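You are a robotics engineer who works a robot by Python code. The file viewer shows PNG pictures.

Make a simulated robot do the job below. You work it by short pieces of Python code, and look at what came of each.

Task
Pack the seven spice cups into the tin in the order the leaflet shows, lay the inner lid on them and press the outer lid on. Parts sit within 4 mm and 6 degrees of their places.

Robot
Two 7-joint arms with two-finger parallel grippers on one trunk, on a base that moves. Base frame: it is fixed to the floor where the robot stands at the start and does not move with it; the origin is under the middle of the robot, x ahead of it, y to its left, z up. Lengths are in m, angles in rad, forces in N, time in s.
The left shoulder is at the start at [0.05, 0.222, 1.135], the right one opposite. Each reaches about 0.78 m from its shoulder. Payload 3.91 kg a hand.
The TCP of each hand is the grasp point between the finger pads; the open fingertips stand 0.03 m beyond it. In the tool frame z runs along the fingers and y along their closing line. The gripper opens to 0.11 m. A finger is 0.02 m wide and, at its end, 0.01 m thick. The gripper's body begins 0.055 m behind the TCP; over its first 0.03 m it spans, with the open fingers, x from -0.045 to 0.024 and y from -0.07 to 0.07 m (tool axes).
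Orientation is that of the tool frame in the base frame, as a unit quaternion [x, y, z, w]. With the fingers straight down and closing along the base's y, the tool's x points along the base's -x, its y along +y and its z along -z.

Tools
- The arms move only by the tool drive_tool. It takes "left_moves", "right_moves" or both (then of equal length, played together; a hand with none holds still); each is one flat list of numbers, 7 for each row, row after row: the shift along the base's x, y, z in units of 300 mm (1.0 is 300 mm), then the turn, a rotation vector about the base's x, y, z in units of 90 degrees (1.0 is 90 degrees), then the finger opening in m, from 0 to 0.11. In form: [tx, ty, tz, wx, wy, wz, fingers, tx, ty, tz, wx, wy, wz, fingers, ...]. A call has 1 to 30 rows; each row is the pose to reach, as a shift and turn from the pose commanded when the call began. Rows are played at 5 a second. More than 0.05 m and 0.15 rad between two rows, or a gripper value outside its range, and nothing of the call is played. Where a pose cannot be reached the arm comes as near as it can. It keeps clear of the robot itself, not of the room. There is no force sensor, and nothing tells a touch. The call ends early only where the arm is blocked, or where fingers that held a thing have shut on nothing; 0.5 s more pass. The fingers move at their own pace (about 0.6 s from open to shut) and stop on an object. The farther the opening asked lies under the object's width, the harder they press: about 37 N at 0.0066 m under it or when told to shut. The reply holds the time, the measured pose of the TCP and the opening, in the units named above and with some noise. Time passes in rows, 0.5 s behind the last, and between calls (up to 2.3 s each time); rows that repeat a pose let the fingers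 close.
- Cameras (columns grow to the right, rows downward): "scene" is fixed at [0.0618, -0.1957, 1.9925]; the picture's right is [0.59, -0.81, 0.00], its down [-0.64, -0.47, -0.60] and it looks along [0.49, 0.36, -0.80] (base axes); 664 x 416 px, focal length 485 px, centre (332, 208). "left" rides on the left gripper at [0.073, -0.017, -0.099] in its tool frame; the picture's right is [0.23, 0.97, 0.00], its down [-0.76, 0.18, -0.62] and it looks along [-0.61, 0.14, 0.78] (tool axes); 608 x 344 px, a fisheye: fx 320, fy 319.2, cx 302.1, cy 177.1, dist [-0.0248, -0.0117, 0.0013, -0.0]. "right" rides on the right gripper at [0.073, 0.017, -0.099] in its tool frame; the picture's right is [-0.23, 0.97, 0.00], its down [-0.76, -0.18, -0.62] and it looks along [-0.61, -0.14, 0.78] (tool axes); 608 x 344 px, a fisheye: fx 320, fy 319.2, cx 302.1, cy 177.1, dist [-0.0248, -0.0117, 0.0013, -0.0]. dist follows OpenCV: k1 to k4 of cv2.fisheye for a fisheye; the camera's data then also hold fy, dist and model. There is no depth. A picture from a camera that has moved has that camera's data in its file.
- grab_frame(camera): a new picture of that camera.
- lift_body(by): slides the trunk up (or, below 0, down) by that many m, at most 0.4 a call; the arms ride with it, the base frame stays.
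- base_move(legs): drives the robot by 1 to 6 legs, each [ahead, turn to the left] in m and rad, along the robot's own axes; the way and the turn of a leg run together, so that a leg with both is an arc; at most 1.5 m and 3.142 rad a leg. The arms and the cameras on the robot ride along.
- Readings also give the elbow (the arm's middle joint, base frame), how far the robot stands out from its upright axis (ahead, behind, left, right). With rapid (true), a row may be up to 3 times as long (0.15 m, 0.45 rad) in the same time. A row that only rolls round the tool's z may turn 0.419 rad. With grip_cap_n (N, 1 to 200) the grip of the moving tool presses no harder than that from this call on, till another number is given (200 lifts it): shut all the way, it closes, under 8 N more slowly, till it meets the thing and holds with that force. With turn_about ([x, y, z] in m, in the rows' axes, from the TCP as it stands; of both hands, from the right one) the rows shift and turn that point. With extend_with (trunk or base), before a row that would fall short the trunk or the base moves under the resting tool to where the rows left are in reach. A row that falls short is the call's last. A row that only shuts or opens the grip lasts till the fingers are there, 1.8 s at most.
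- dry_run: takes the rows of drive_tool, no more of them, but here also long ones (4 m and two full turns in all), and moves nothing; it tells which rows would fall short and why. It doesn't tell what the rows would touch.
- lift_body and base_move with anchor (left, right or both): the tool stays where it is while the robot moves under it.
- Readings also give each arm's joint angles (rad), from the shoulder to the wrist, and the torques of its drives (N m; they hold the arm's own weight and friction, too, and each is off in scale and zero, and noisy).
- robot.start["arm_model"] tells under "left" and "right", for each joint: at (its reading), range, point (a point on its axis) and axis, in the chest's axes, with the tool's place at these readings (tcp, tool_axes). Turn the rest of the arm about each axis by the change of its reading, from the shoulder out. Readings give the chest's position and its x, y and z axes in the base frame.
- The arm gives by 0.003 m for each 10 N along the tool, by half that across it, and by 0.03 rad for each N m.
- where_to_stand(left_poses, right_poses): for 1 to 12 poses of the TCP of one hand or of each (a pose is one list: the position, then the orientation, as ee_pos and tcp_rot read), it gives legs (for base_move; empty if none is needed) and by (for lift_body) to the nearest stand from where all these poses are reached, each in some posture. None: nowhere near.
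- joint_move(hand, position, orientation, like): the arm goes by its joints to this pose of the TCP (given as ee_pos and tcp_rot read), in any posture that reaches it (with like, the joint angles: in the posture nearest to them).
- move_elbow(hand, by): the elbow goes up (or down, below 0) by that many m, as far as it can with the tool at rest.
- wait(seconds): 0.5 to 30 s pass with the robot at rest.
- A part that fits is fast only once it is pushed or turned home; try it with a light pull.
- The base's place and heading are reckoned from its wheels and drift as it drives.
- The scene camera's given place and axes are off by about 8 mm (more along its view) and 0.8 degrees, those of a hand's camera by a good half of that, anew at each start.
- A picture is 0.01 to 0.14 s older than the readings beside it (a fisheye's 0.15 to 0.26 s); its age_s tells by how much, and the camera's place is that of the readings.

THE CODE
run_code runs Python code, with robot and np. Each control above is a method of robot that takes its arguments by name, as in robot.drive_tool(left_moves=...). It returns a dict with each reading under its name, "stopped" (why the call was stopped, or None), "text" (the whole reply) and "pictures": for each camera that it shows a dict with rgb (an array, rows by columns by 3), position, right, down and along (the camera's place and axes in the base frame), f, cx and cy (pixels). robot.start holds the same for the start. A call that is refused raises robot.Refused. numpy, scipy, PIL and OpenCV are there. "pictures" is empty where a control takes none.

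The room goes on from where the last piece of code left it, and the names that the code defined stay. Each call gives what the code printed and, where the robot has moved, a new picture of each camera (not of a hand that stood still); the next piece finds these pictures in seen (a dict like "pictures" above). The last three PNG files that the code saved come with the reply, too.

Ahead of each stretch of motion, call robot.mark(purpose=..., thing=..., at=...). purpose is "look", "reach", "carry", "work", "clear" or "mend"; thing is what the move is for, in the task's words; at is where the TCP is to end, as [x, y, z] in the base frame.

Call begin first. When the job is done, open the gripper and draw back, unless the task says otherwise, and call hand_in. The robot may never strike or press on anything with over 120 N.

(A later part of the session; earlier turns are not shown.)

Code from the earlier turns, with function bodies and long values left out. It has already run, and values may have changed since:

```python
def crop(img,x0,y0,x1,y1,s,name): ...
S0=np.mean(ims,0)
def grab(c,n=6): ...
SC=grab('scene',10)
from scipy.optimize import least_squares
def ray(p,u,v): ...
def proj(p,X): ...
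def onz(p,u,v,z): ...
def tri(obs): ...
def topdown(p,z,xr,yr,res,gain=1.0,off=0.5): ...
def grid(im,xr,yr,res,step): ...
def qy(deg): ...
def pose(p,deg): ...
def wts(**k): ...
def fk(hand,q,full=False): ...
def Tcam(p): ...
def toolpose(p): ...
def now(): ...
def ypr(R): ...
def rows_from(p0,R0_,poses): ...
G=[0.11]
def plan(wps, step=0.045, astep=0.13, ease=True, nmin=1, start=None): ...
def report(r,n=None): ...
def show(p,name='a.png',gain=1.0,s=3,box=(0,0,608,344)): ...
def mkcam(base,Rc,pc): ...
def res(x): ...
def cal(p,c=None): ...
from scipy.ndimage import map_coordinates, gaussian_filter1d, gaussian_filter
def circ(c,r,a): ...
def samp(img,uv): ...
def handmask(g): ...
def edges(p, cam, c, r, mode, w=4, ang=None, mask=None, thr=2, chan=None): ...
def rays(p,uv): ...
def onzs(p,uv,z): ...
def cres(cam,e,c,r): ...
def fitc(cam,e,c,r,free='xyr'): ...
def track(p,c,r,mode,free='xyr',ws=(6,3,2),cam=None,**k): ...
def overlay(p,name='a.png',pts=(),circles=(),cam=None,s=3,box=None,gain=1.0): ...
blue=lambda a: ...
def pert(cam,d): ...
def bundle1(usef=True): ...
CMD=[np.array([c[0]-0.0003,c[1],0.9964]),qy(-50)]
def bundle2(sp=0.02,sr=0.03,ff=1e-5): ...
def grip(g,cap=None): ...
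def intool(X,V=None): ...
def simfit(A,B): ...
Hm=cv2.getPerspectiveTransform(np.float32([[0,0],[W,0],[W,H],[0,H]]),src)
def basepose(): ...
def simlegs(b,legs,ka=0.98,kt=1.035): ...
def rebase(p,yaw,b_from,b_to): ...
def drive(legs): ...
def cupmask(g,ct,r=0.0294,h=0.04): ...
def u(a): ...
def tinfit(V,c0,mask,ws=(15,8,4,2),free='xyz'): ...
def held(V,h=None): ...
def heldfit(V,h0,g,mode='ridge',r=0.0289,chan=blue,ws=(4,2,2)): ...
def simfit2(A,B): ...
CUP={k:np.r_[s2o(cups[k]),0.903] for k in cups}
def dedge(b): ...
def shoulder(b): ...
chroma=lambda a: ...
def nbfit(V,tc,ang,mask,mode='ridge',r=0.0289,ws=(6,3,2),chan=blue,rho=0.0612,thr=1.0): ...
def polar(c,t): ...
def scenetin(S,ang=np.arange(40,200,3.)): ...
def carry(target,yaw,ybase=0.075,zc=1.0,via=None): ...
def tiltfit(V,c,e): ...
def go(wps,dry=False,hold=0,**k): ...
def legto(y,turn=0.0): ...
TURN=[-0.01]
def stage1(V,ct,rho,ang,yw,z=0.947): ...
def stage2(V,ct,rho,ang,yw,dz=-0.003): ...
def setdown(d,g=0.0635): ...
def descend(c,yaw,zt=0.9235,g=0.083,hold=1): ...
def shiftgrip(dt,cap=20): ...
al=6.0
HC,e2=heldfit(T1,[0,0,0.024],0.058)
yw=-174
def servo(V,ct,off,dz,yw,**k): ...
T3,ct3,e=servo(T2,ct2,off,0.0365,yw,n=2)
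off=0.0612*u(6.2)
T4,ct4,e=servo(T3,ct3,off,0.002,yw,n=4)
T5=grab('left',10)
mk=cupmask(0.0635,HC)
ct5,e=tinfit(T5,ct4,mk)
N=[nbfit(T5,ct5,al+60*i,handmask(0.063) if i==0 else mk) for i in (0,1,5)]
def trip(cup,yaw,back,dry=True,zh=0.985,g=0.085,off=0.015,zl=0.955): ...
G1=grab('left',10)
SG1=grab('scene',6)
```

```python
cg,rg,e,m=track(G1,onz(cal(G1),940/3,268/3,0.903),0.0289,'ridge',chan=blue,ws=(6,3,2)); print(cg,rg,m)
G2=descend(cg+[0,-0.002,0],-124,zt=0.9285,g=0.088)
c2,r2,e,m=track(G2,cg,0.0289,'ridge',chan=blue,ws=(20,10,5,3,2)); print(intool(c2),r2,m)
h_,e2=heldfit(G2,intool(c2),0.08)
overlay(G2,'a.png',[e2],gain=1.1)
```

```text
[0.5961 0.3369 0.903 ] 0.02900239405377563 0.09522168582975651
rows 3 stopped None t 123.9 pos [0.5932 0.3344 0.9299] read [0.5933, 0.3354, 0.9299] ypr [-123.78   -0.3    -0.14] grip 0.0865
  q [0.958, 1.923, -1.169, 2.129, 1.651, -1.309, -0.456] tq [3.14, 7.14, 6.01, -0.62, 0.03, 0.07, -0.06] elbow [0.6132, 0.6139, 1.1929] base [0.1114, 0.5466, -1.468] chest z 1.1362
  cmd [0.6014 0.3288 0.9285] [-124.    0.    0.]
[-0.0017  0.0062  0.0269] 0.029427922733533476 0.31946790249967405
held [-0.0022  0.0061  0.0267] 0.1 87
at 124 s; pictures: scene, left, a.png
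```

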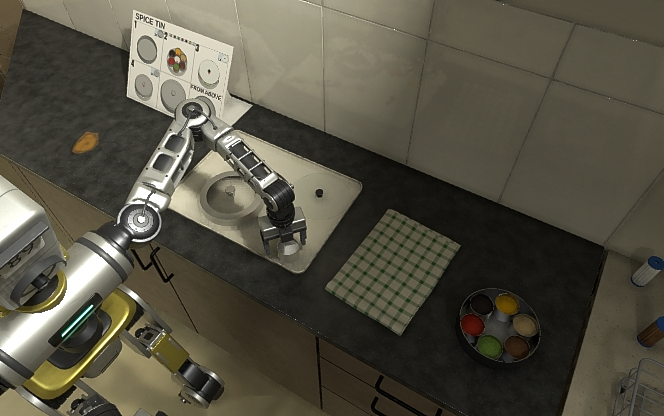

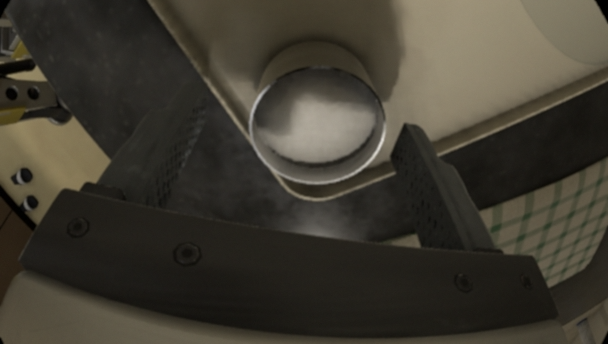

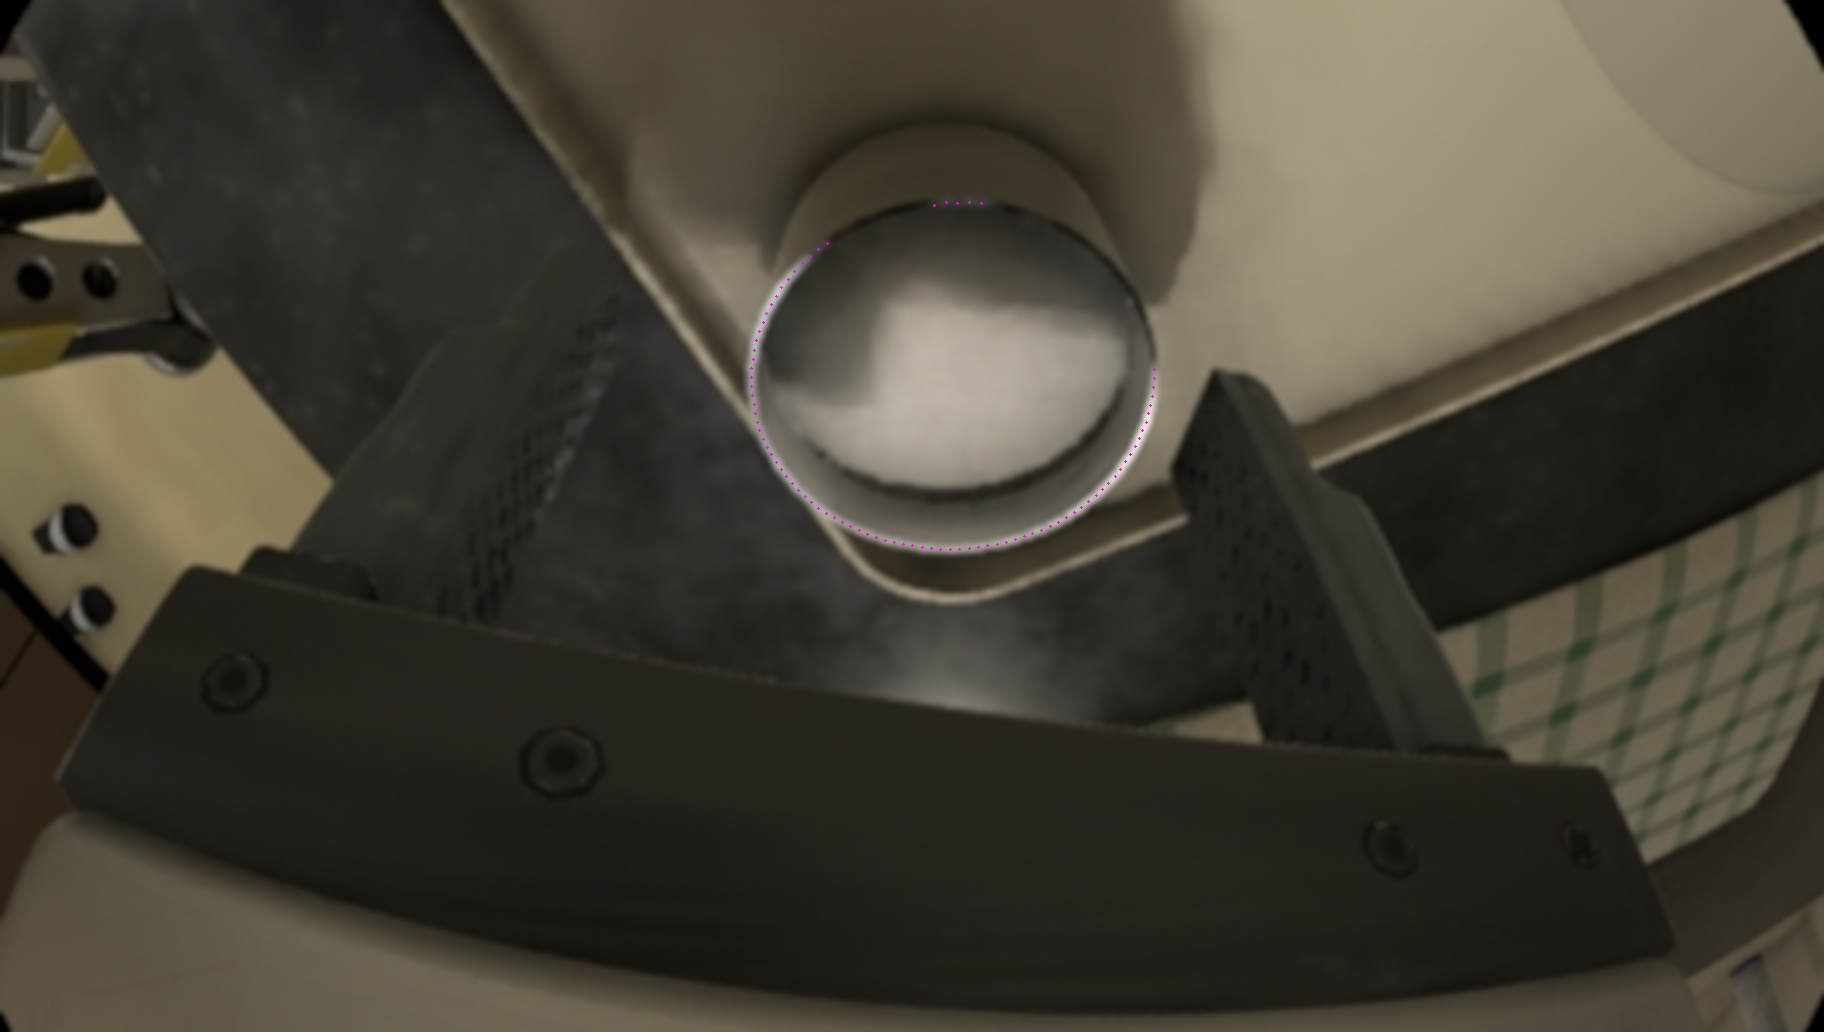

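```python
r=shiftgrip([-0.002,0.006,0.0017]); assert 0.055<r['left_grip_width']<0.061
G3=grab('left',10); h_,e2=heldfit(G3,[0,0,0.025],0.058,ws=(6,3,2))
overlay(G3,'b.png',[e2],gain=1.1,s=2)
assert abs(h_[0])<0.003 and 0.021<h_[2]<0.0262
TURN[0]=-0.012
TIN=np.array([0.728,-0.219,0.9105])
robot.mark(purpose='carry',thing='white spice cup',at=[0.728,-0.219,0.936])
T1=carry(TIN,-114,ybase=0.10,zc=1.003)
HC,e2=heldfit(T1,h_,0.058); mk=cupmask(0.058,HC)
ct,e=tinfit(T1,TIN,mk,ws=(25,12,5,2)); print(polar(held(T1),ct))
N=[nbfit(T1,ct,al+60*i,mk) for i in range(6)]
overlay(T1,'a.png',[e,e2]+[n[1] for n in N],gain=1.5)
```

```text
rows 2 stopped None t 125.6 pos [0.5972 0.328  0.9278] read [0.5966, 0.3298, 0.9277] ypr [-123.9    -0.3    -0.06] grip 0.0576
  q [0.953, 1.901, -1.164, 2.101, 1.646, -1.312, -0.463] tq [3.07, 7.53, 6.29, -0.91, 0.03, 0.01, -0.01] elbow [0.6143, 0.6075, 1.1846] base [0.1114, 0.5466, -1.468] chest z 1.1362
held [0.0015 0.     0.0217] 0.21 93
[[0.4489700642122018, -0.012]] [ 0.1547  0.0997 -1.4804]
rows 6 stopped None t 127.4 pos [0.6809 0.2397 1.0035] read [0.6799, 0.2405, 1.0044] ypr [-113.28   -0.11    0.08] grip 0.0576
  q [1.002, 1.52, -0.785, 1.536, 1.538, -1.785, -0.506] tq [6.67, 7.53, 6.98, -0.27, -0.03, -0.04, 0.03] elbow [0.6321, 0.5183, 1.1323] base [0.1114, 0.5467, -1.468] chest z 1.1362
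  cmd [0.6886 0.235  1.003 ] [-113.29    0.      0.  ]
rows None stopped None t 130.3 pos [ 0.7276 -0.2064  1.0034] read [0.7254, -0.2063, 1.003] ypr [-113.4    -0.09   -0.11] grip 0.0576
  q [1.004, 1.522, -0.785, 1.536, 1.538, -1.787, -0.508] tq [6.64, 7.07, 7.08, -0.39, -0.02, -0.13, -0.04] elbow [0.6785, 0.073, 1.1323] base [0.1539, 0.1031, -1.468] chest z 1.1349
  cmd [ 0.7354 -0.2111  1.003 ] [-113.41    0.      0.  ] out [0.433, 0.293, 0.599, 0.437]
held [-0.0016  0.0002  0.0253] 0.29 103
tin [ 0.7308 -0.2185  0.9111] 0.094 0.1 122
(0.0112, 108.9, 0.067)
  nb (0.0634, 5.7, -0.0078) 0.39 177
  nb (0.0617, 66.2, -0.0078) 0.18 63
  nb (0.0623, 126.6, -0.0078) 0.12 90
  nb (0.0619, -173.0, -0.0078) 0.0 52
  nb (0.0629, -113.6, -0.0078) 0.1 40
  nb (0.0632, -54.2, -0.0078) 0.1 46
at 130 s; pictures: scene, right, left, b.png, a.png
```

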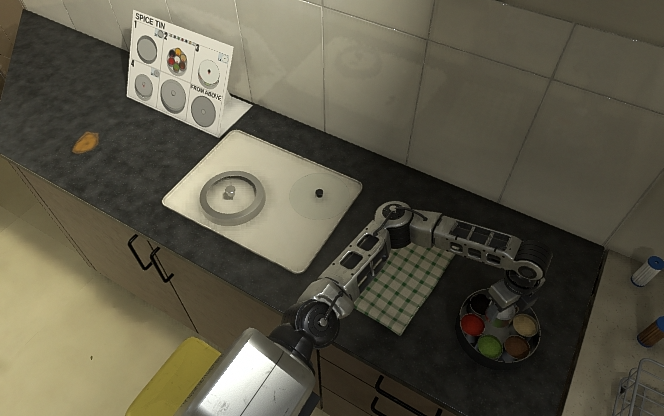

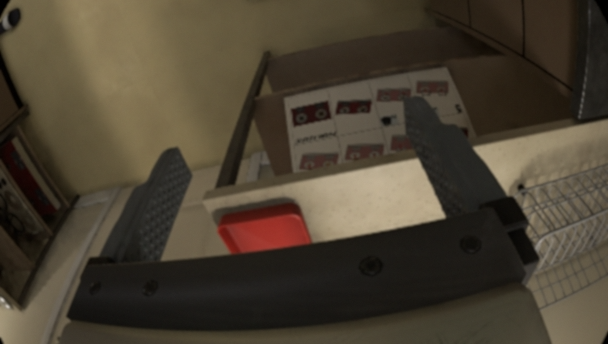

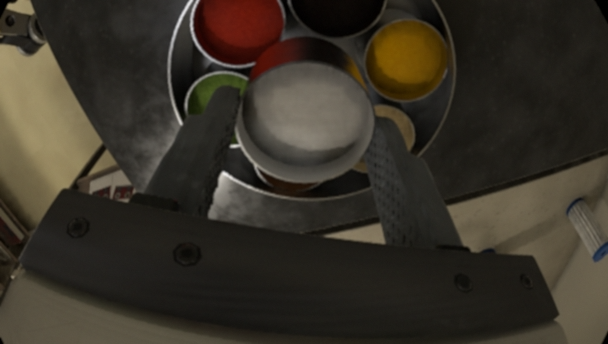

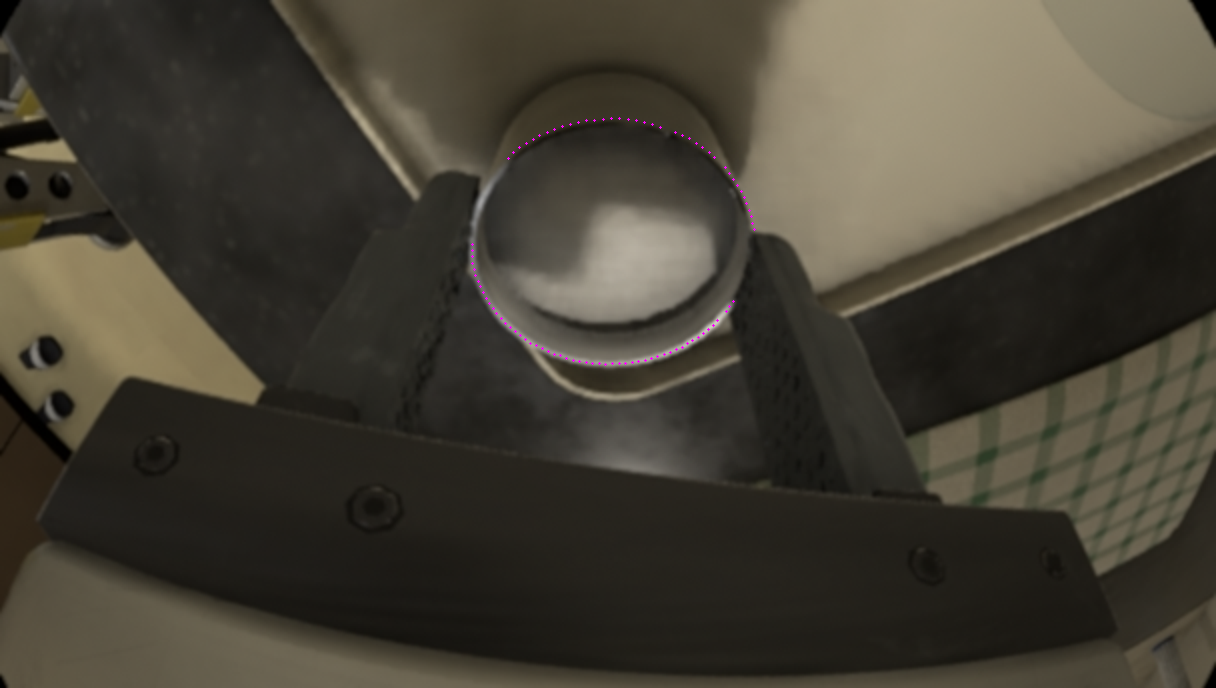

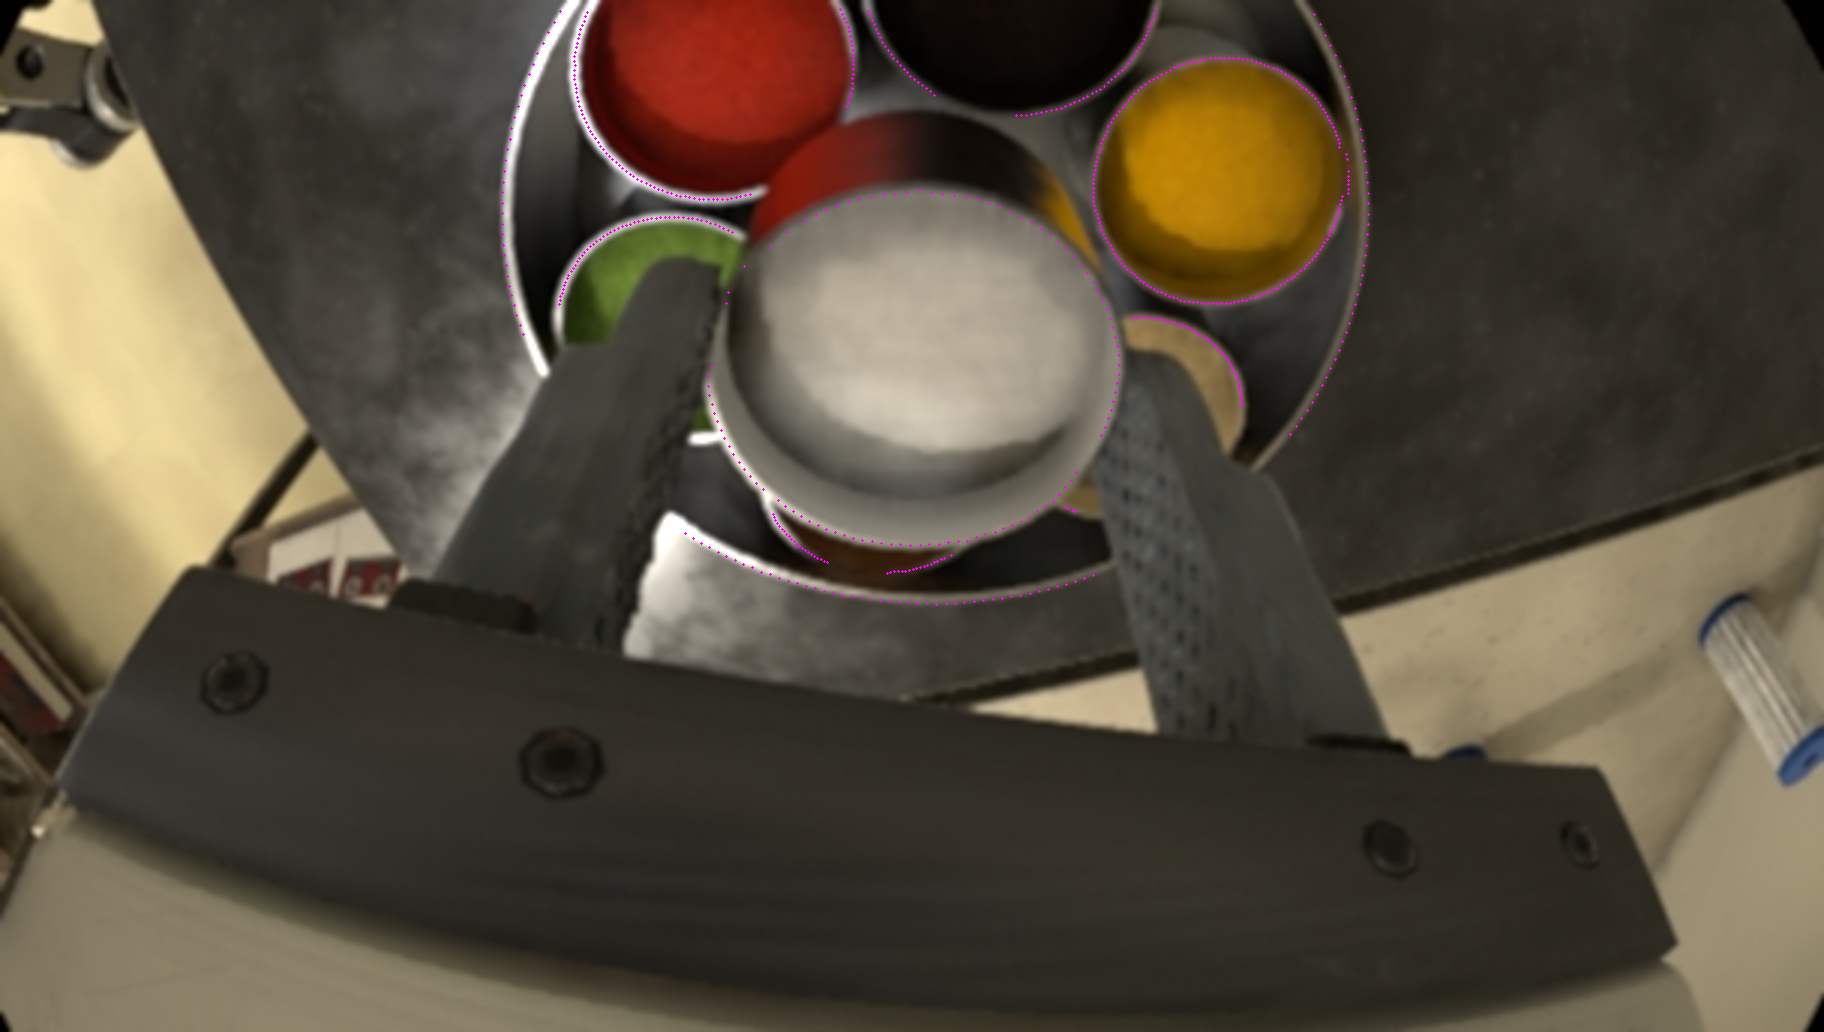

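```python
HC=np.array([-0.0008,0.0002,0.0243]); yw=-114
cb,rb,e2,m=track(T1,held(T1,HC+[0,0,0.04]),0.0294,'abs',free='xy',ang=np.arange(10,110,2.),ws=(4,2),thr=1.5); print('bottom',intool(cb,T1),m,len(e2))
off=np.zeros(3)
T2,ct2,e=servo(T1,ct+[0,0.004,0],off,0.0385,yw,n=3)
h_,e2=heldfit(T2,HC,0.058)
N=[nbfit(T2,ct2,al+60*i,mk) for i in range(6)]
overlay(T2,'a.png',[e,e2]+[n[1] for n in N],gain=1.3,circles=[(held(T2,HC+[0,0,0.04]),0.0294)])
```

```text
bottom [-0.0004  0.0002  0.0643] 0.0959923053636815 39
move [ 0.0033 -0.0073 -0.0295]
rows 4 stopped None t 131.8 pos [ 0.7305 -0.212   0.9758] read [0.7313, -0.2114, 0.9765] ypr [-113.85   -0.16    0.  ] grip 0.0576
  q [0.951, 1.511, -0.819, 1.513, 1.531, -1.7, -0.529] tq [6.25, 8.5, 6.81, 0.05, 0.15, 0.05, -0.06] elbow [0.6775, 0.0699, 1.1258] base [0.1539, 0.1027, -1.468] chest z 1.1349
  cmd [ 0.7387 -0.2184  0.9735] [-114.    0.    0.]
tin [ 0.7302 -0.2161  0.9122] 0.094 0.1 121
HELD (0.0033, 88.6, 0.0394) [0.0001 0.0033]
held [-0.0016  0.0003  0.0254] 0.29 99
  nb (0.0633, 5.8, -0.0078) 0.4 180
  nb (0.0619, 66.4, -0.0078) 0.09 49
  nb (0.0626, 126.6, -0.0078) 0.11 108
  nb (0.062, -173.1, -0.0078) 0.09 61
  nb (0.0632, -113.6, -0.0078) 0.19 96
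  nb (0.0627, -53.9, -0.0078) 0.2 44
at 132 s; pictures: scene, left, a.png
```

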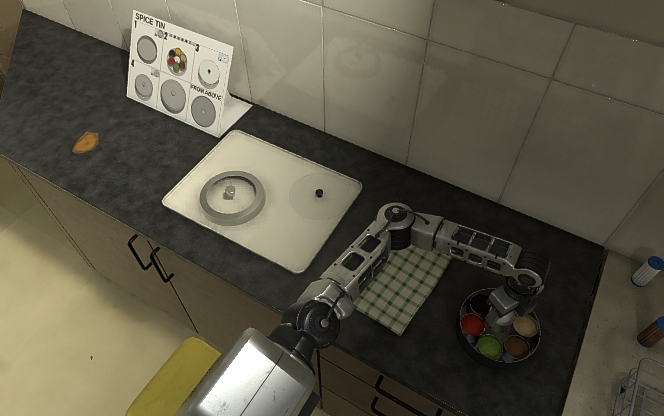

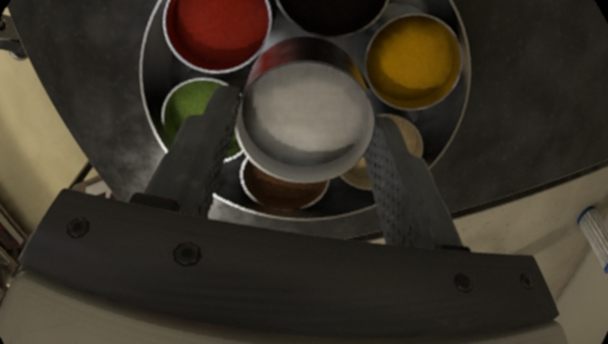

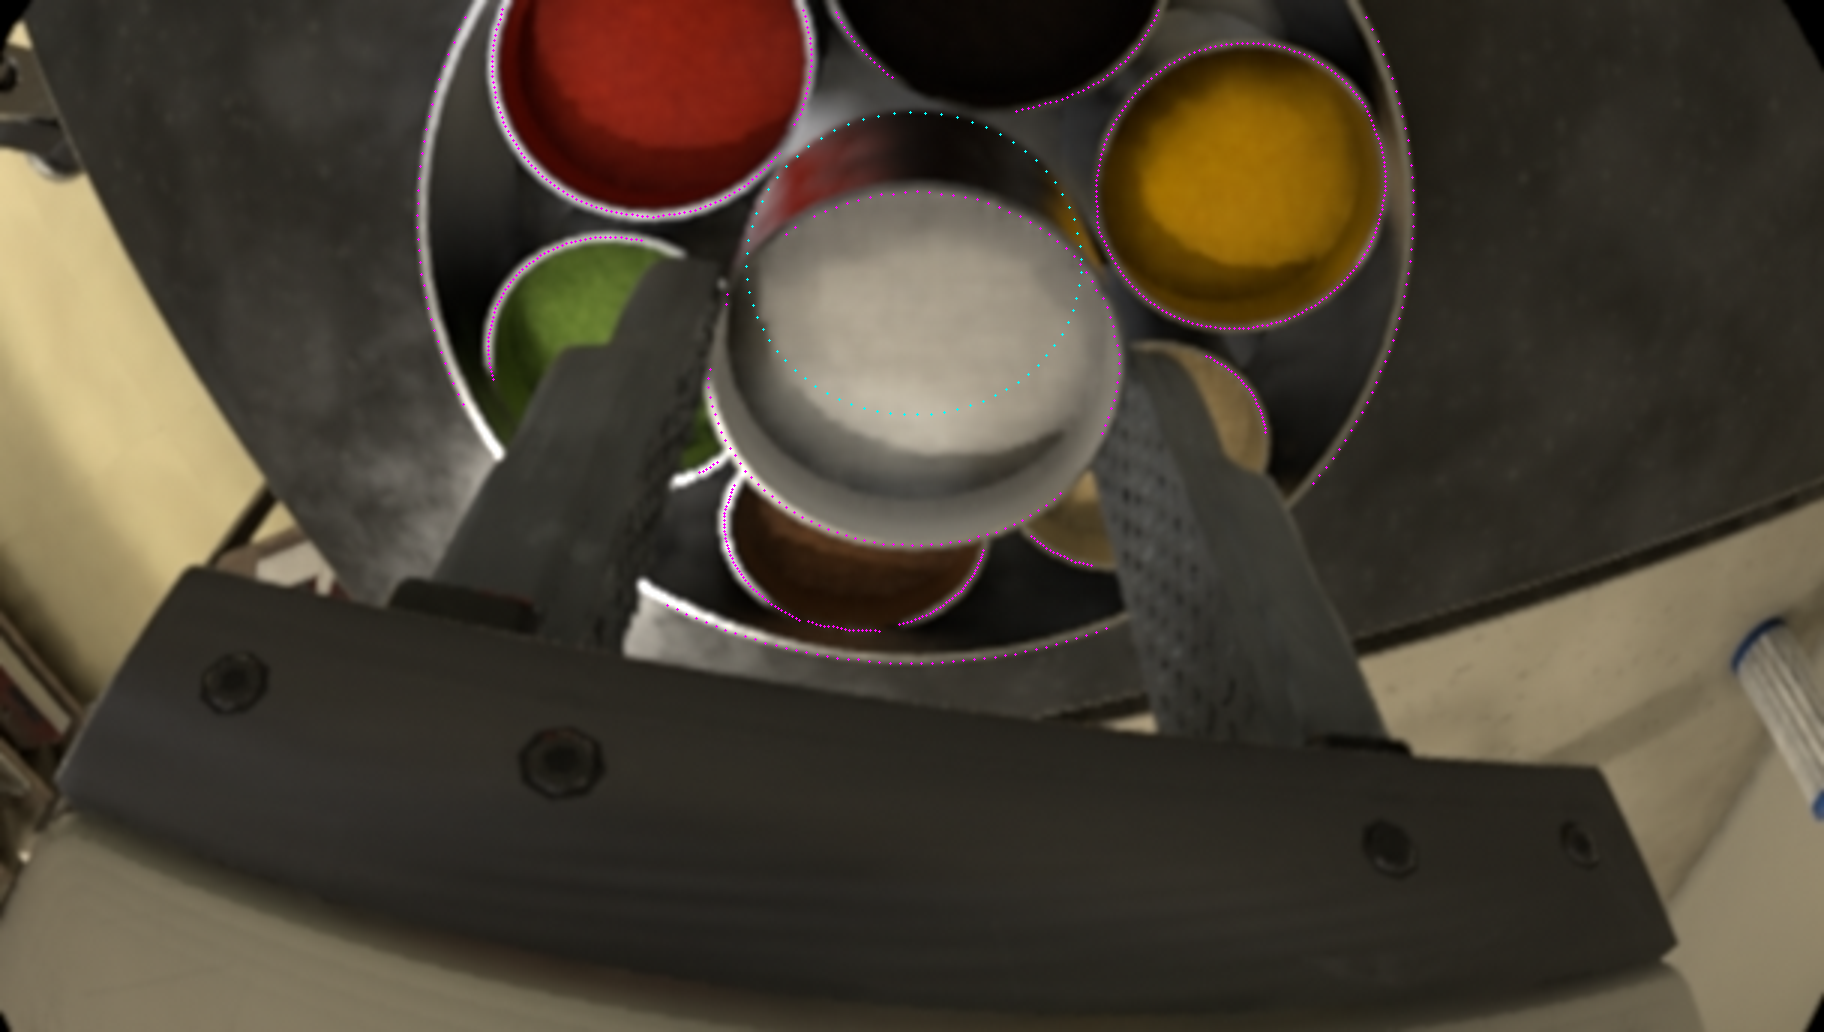

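```python
Hi=np.linalg.inv(Hm)
Simg=(SC['rgb']+S0)/2
x0_,x1_,y0_,y1_=162,192,44,80; ss=6
uu,vv=np.meshgrid((np.arange((x1_-x0_)*ss)+0.5)/ss-0.5+x0_,(np.arange((y1_-y0_)*ss)+0.5)/ss-0.5+y0_)
w=Hi@np.stack([uu.ravel(),vv.ravel(),np.ones(uu.size)]); RX=(w[0]/w[2]).reshape(uu.shape); RY=(w[1]/w[2]).reshape(uu.shape)
def ell(cx,cy,a,k): return np.clip((a-np.hypot(RX-cx,(RY-cy)/k))/2.5+0.5,0,1)
def model(x,gam,ret=False):
    cx,cyt,R_,k,ht,cyc,rho,r_,hc,sig,sh=x
    layers=[np.maximum.reduce([ell(cx,cyt+ht*f,R_,k) for f in (0,.33,.66,1)]),ell(cx,cyt,R_*0.985,k),ell(cx,cyt,R_*0.985,k)*ell(cx,cyt+ht,R_*0.985,k)]
    for a,rr in [(90,1),(30,1),(150,1),(0,0),(-30,1),(210,1),(270,1)]:
        px,py=cx+rr*rho*np.cos(np.radians(a)),cyc-rr*rho*k*np.sin(np.radians(a))
        layers+=[np.maximum.reduce([ell(px,py+hc*f,r_,k) for f in (0,.5,1)]),ell(px,py,r_*0.97,k),ell(px,py,r_*0.97,k)*ell(px,py+hc*0.25,r_*0.97,k),ell(px,py+22,7,2.0)]
    vis=[];cov=np.zeros_like(RX)
    for L in layers[::-1]: vis.append(L*(1-cov)); cov=cov+vis[-1]
    vis.append(1-cov)
    B=[]
    for v in vis:
        b=gaussian_filter(v,abs(sig)*ss,mode='nearest').reshape(y1_-y0_,ss,x1_-x0_,ss).mean((1,3)); B.append((b+sh*(b-gaussian_filter(b,1.0,mode='nearest'))).ravel())
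    B=np.array(B).T; T=((Simg[y0_:y1_,x0_:x1_]/255)**gam*255).reshape(-1,3)
    ok=(np.hypot(RX-694,RY-405)[ss//2::ss,ss//2::ss]<195).ravel()
    lam=0.05; C=np.linalg.solve(B[ok].T@B[ok]+lam*np.eye(B.shape[1]),B[ok].T@(T[ok]-100))+100
    if ret: return (B@C).reshape(y1_-y0_,x1_-x0_,3),T.reshape(y1_-y0_,x1_-x0_,3)
    return (B[ok]@C-T[ok]).ravel()
for gam in (1.0,2.2):
    s=least_squares(model,[694,385,147,0.98,40,378,93,45,30,0.3,0.2],args=(gam,),x_scale=[1,1,1,.01,1,1,1,1,1,.05,.1],diff_step=1e-3,max_nfev=25)
    print(gam,s.x,np.std(s.fun),'rho/R',s.x[6]/s.x[2],'->',0.094*s.x[6]/s.x[2],'rho/2r',s.x[6]/s.x[7]/2,'r/R',s.x[7]/s.x[2])
a,b=model(s.x,gam,True); crop(np.hstack([a,b]),0,0,60,36,20,'a.png')
```

```text
1.0 [694.4189 390.9652 142.7666   0.9866  42.4383 373.6535  92.0178  44.2559  30.5056   0.1599   0.3189] 11.755199430020548 rho/R 0.6445328671275055 -> 0.060586089509985515 rho/2r 1.0396093819693826 r/R 0.30998800044807967
2.2 [694.4004 390.5174 143.3633   0.9821  43.1333 372.8166  93.0117  43.9414  33.508    0.1618   0.5353] 13.113493600641922 rho/R 0.6487836438192318 -> 0.060985662519007784 rho/2r 1.0583607845828138 r/R 0.30650400755115387
at 132 s; pictures: a.png
```

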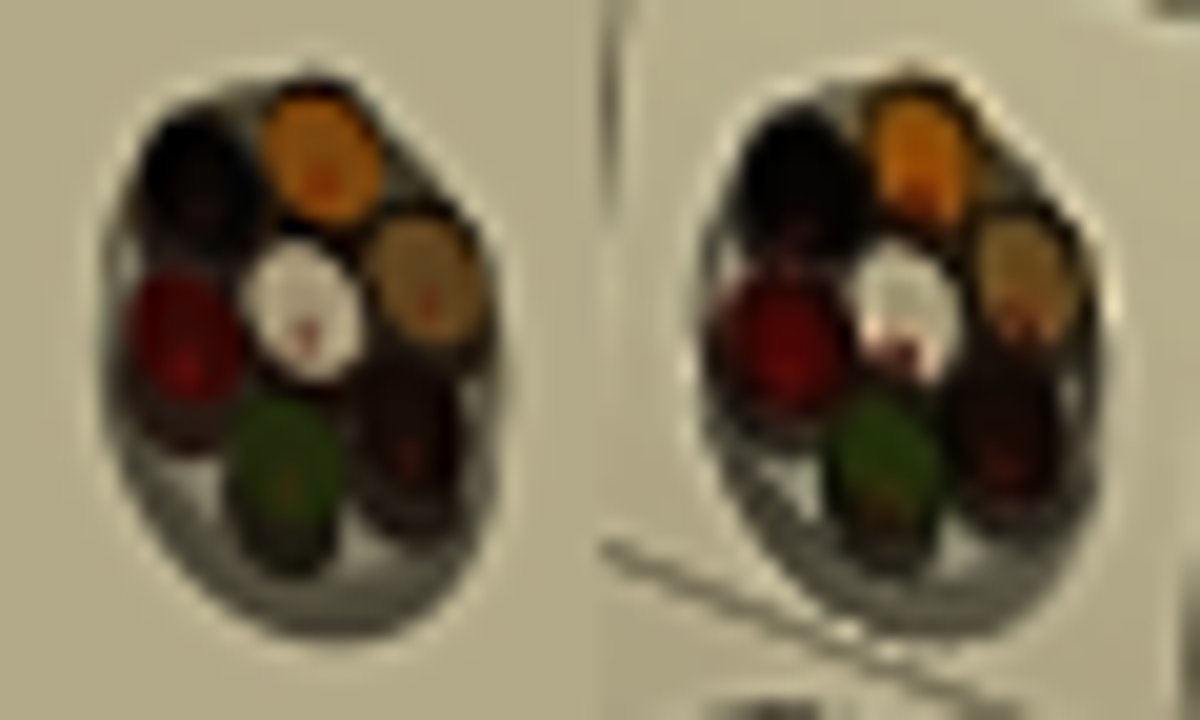

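```python
HC=np.array([-0.0005,0.0002,0.0243])
T3,ct3,e=servo(T2,ct2,off,0.0355,yw,n=1)
assert polar(held(T3),ct3)[0]<0.002
T4,ct4,e=servo(T3,ct3,off,0.003,yw,n=4)
h_,e2=heldfit(T4,HC,0.058)
N=[nbfit(T4,ct4,al+60*i,mk) for i in range(6)]
overlay(T4,'a.png',[e,e2]+[n[1] for n in N],gain=1.3)
```

```text
move [-0.0002 -0.0036 -0.0039]
rows 2 stopped None t 132.5 pos [ 0.7296 -0.2151  0.9732] read [0.7294, -0.2161, 0.9709] ypr [-113.97   -0.25   -0.05] grip 0.0576
  q [0.949, 1.496, -0.819, 1.504, 1.52, -1.696, -0.527] tq [6.61, 8.56, 6.67, 0.16, 0.14, 0.08, -0.04] elbow [0.6779, 0.0678, 1.1273] base [0.1539, 0.1027, -1.468] chest z 1.1349
  cmd [ 0.7385 -0.222   0.9696] [-114.    0.    0.]
tin [ 0.7297 -0.2174  0.9136] 0.094 0.1 121
HELD (0.0017, 97.8, 0.0354) [-0.0002  0.0017]
move [ 0.0002 -0.0017 -0.0324]
rows 5 stopped None t 133.6 pos [ 0.7302 -0.2177  0.9389] read [0.7293, -0.2176, 0.9378] ypr [-113.97   -0.2     0.  ] grip 0.0576
  q [0.883, 1.496, -0.859, 1.504, 1.524, -1.592, -0.525] tq [6.94, 8.57, 7.03, 0.01, 0.03, 0.07, 0.01] elbow [0.6757, 0.0681, 1.1252] base [0.1539, 0.1027, -1.468] chest z 1.1349
  cmd [ 0.7387 -0.2236  0.9373] [-114.    0.    0.]
tin [ 0.7311 -0.218   0.9087] 0.094 0.1 81
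HELD (0.001, -162.3, 0.0058) [-0.001  -0.0003]
held [-0.0015  0.0001  0.0252] 0.3 96
  nb (0.0633, 5.7, -0.0078) 0.3 165
  nb (0.0618, 66.3, -0.0078) 0.11 55
  nb (0.0626, 126.7, -0.0078) 0.2 93
  nb (0.0623, -173.2, -0.0078) 0.15 80
  nb (0.0639, -113.6, -0.0078) 0.1 75
  nb (0.0635, -54.0, -0.0078) 0.1 62
at 134 s; pictures: scene, left, a.png
```

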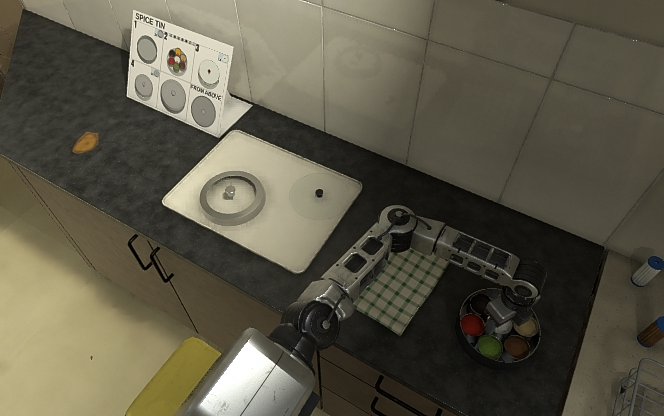

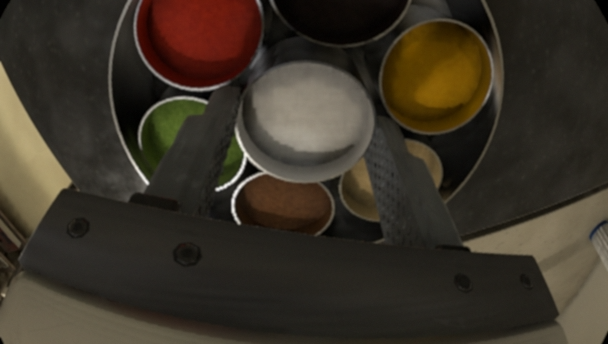

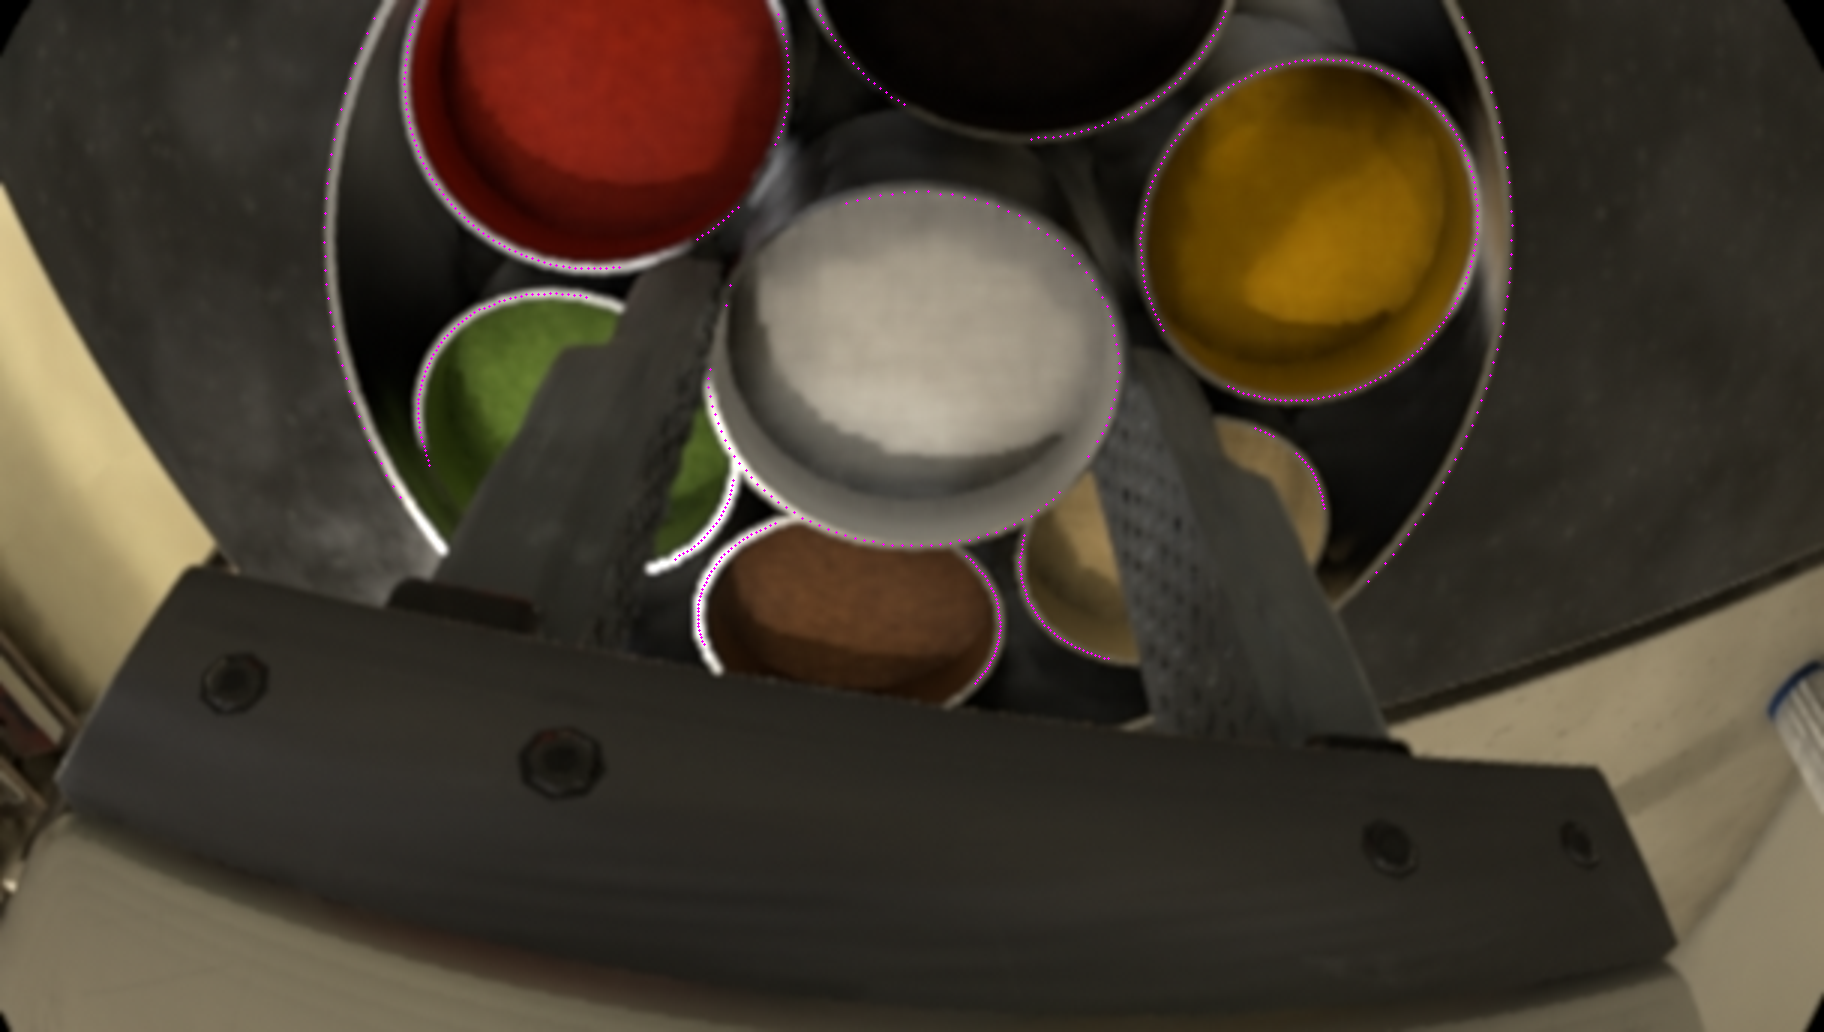

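```python
setdown([0.0005,0.0002,-0.002],0.063)
T5=grab('left',10); mk=handmask(0.0635); ct5,e=tinfit(T5,ct4,mk)
N=[nbfit(T5,ct5,al+60*i,mk) for i in range(6)]+[nbfit(T5,ct5,0,mk,rho=0)]
overlay(T5,'a.png',[e]+[n[1] for n in N],gain=1.3)
```

```text
rows 2 stopped None t 134.7 pos [ 0.7308 -0.2161  0.9373] read [0.73, -0.2152, 0.9373] ypr [-114.     -0.17   -0.01] grip 0.0625
  q [0.88, 1.497, -0.86, 1.503, 1.525, -1.587, -0.529] tq [6.85, 8.83, 6.8, -0.28, 0.06, -0.02, -0.06] elbow [0.6782, 0.0657, 1.1216] base [0.1539, 0.1027, -1.468] chest z 1.1349
tin [ 0.7308 -0.2168  0.9116] 0.094 0.1 80
  nb (0.0633, 5.6, -0.0078) 0.29 151
  nb (0.0616, 66.2, -0.0078) 0.1 74
  nb (0.0625, 126.8, -0.0078) 0.1 97
  nb (0.0624, -173.1, -0.0078) 0.2 90
  nb (0.0639, -113.6, -0.0078) 0.11 98
  nb (0.0635, -54.0, -0.0078) 0.1 66
  nb (0.001, 97.7, -0.0078) 0.14 103
at 135 s; pictures: scene, left, a.png
```

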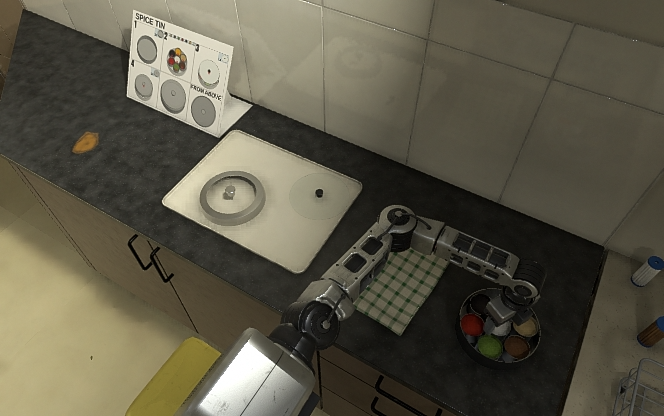

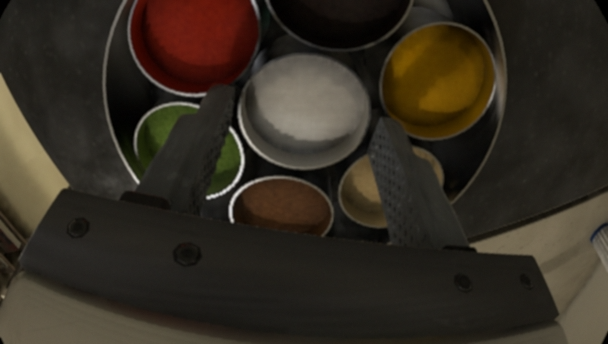

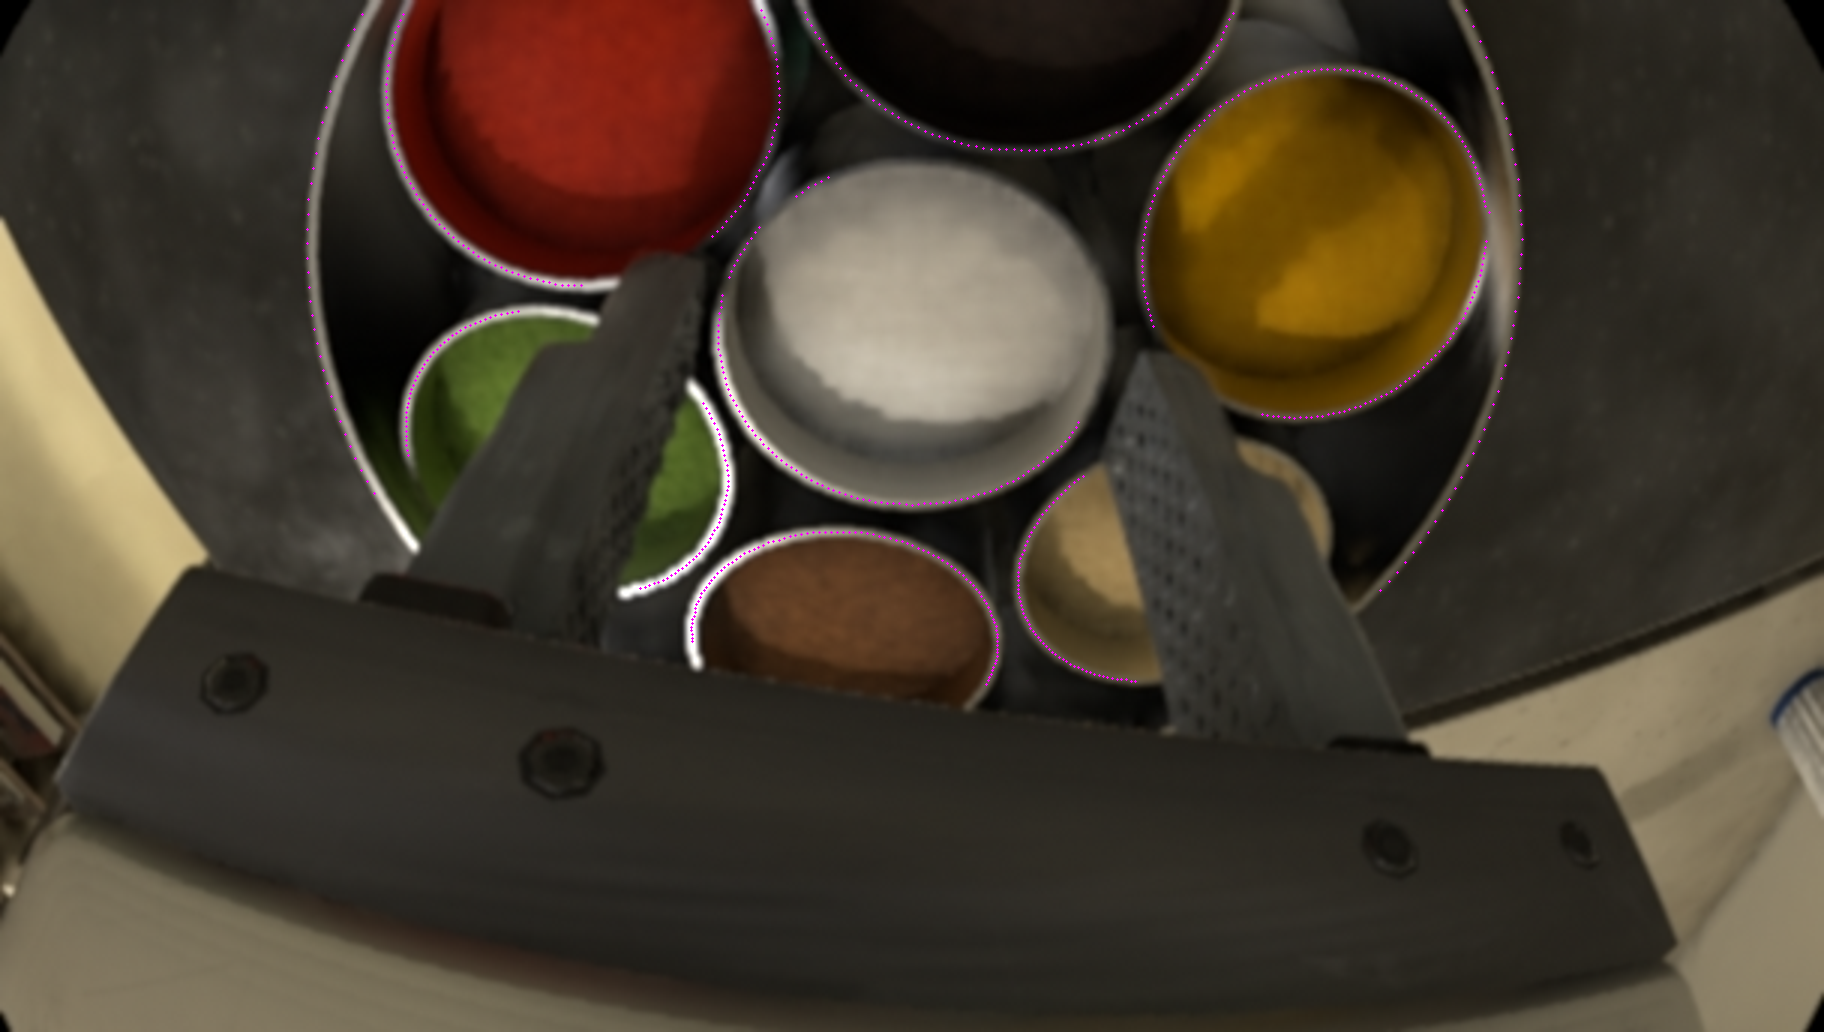

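```python
def ringfit(V,ct,mask,center=False):
    cam=cal(V)
    c_,rr,et,m=track(V,ct,0.0932,'ridge',ws=(3,2),mask=mask,ang=np.arange(0,360,1.5),thr=2)
    E=[]
    for i in range(6+center):
        c0=ct+(0.0626*u(6+60*i) if i<6 else 0)-[0,0,0.0078]
        cc,r_,e,m=track(V,c0,0.0289,'ridge',free='xy',chan=blue,ws=(4,2),thr=3,mask=mask,ang=np.arange(0,360,2.)); E.append((cc,e))
    def res(x):
        cm=pert(cam,np.r_[0,0,0,x[5],x[6],0])
        out=[cres(cm,et,x[:3],0.0932)]
        for i,(cc,e) in enumerate(E): out.append(cres(cm,e,np.r_[x[7+2*i:9+2*i],x[2]-x[3]],x[4]))
        return np.concatenate(out+[x[5:7]/0.01])
    s=least_squares(res,np.r_[ct,0.0078,0.0289,0,0,np.concatenate([c[:2] for c,e in E])],x_scale=0.001,loss='cauchy',f_scale=0.4); x=s.x
    print('ridgeR',round(rr,4),'dz',x[3].round(4),'r',x[4].round(5),'tilt',x[5:7],'rms',np.std(s.fun).round(2),[polar(np.r_[x[7+2*i:9+2*i],0],x[:3])[:2] for i in range(len(E))])
ringfit(T5,ct5,mk,True); mkc=cupmask(0.058,HC)
for V,c_ in ((T4,ct4),(T3,ct3),(T2,ct2),(T1,ct)): ringfit(V,c_,mkc)
```

```text
ridgeR 0.093 dz 0.0203 r 0.03172 tilt [-0.0023 -0.0016] rms 0.15 [(0.0681, 0.2), (0.0611, 64.8), (0.0645, 131.4), (0.0711, -168.0), (0.0771, -112.5), (0.0748, -58.0), (0.006, -106.0)]
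ridgeR 0.093 dz 0.0035 r 0.02787 tilt [-0.0001 -0.002 ] rms 0.12 [(0.0618, 7.5), (0.0615, 66.8), (0.062, 125.6), (0.0598, -175.2), (0.0599, -114.3), (0.0599, -52.8)]
ridgeR 0.0929 dz -0.002 r 0.027 tilt [-0.0003 -0.0036] rms 0.13 [(0.0606, 9.5), (0.0618, 67.3), (0.0616, 124.1), (0.0575, -177.2), (0.056, -114.8), (0.0567, -51.2)]
ridgeR 0.0929 dz -0.0136 r 0.025 tilt [-0.0025 -0.0025] rms 0.13 [(0.0581, 14.6), (0.0624, 68.5), (0.0611, 120.7), (0.0523, 177.1), (0.0467, -116.4), (0.0492, -46.5)]
ridgeR 0.0928 dz -0.0289 r 0.02325 tilt [-0.0062 -0.004 ] rms 0.11 [(0.0561, 21.1), (0.0642, 70.5), (0.0625, 117.5), (0.0493, 169.4), (0.0376, -120.8), (0.0413, -40.2)]
at 135 s; pictures: none, as the robot has not moved
```

```python
IL=np.array([0.813,0.387,0.88])
robot.mark(purpose='reach',thing='inner lid',at=[0.813,0.387,0.90])
trip(IL,-100,0.42,dry=True,off=0.01,zl=0.965,g=0.055)
trip(IL,-100,0.42,dry=False,off=0.02,zl=0.965,g=0.055,zh=0.98)
G1=grab('left',10); SG1=grab('scene',6); print(scenetin(SG1)); crop(SG1['rgb']*1.5,440,265,570,385,6,'b.png')
red_=lambda a:a[...,0]
ci,ri,e,m=track(G1,[0.813,0.387,0.865],0.091,'up',mask=handmask(0.055),ws=(20,10,5,3,2),thr=0.7,chan=lambda a:3*(a[...,0]-a[...,1])+a[...,0]*0.5); print(ci,ri,m,len(e))
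overlay(G1,'a.png',[e],gain=1.2)
```

```text
0.42: 13 every row is in reach
rows 11 stopped None t 137.5 pos [ 0.8487 -0.0047  0.9808] read [0.8497, -0.0052, 0.982] ypr [-100.17   -0.3    -0.05] grip 0.0566
  q [0.955, 2.046, -1.227, 1.382, 1.883, -1.412, -0.915] tq [0.14, 8.83, 6.58, -1.96, -0.03, -0.04, 0.0] elbow [0.6441, 0.1956, 1.2128] base [0.1539, 0.1027, -1.468] chest z 1.1345
  cmd [ 0.8596 -0.0111  0.98  ] [-100.    0.    0.]
rows None stopped None t 140.4 pos [0.8106 0.4179 0.9823] read [0.8118, 0.4183, 0.9807] ypr [-100.05   -0.28   -0.12] grip 0.0566
  q [0.953, 2.044, -1.225, 1.382, 1.881, -1.412, -0.913] tq [-0.02, 8.85, 6.33, -2.24, 0.05, -0.04, 0.0] elbow [0.6052, 0.6176, 1.2076] base [0.1168, 0.5233, -1.47] chest z 1.1358
  cmd [0.8214 0.4115 0.98  ] [-99.88   0.     0.  ] out [0.433, 0.293, 0.741, 0.437]
(array([ 0.6837, -0.2328,  0.905 ]), np.float64(0.1), 54)
[0.8166 0.3873 0.865 ] 0.09578316287550347 0.7964247522996496 17
at 140 s; pictures: scene, right, left, b.png, a.png
```

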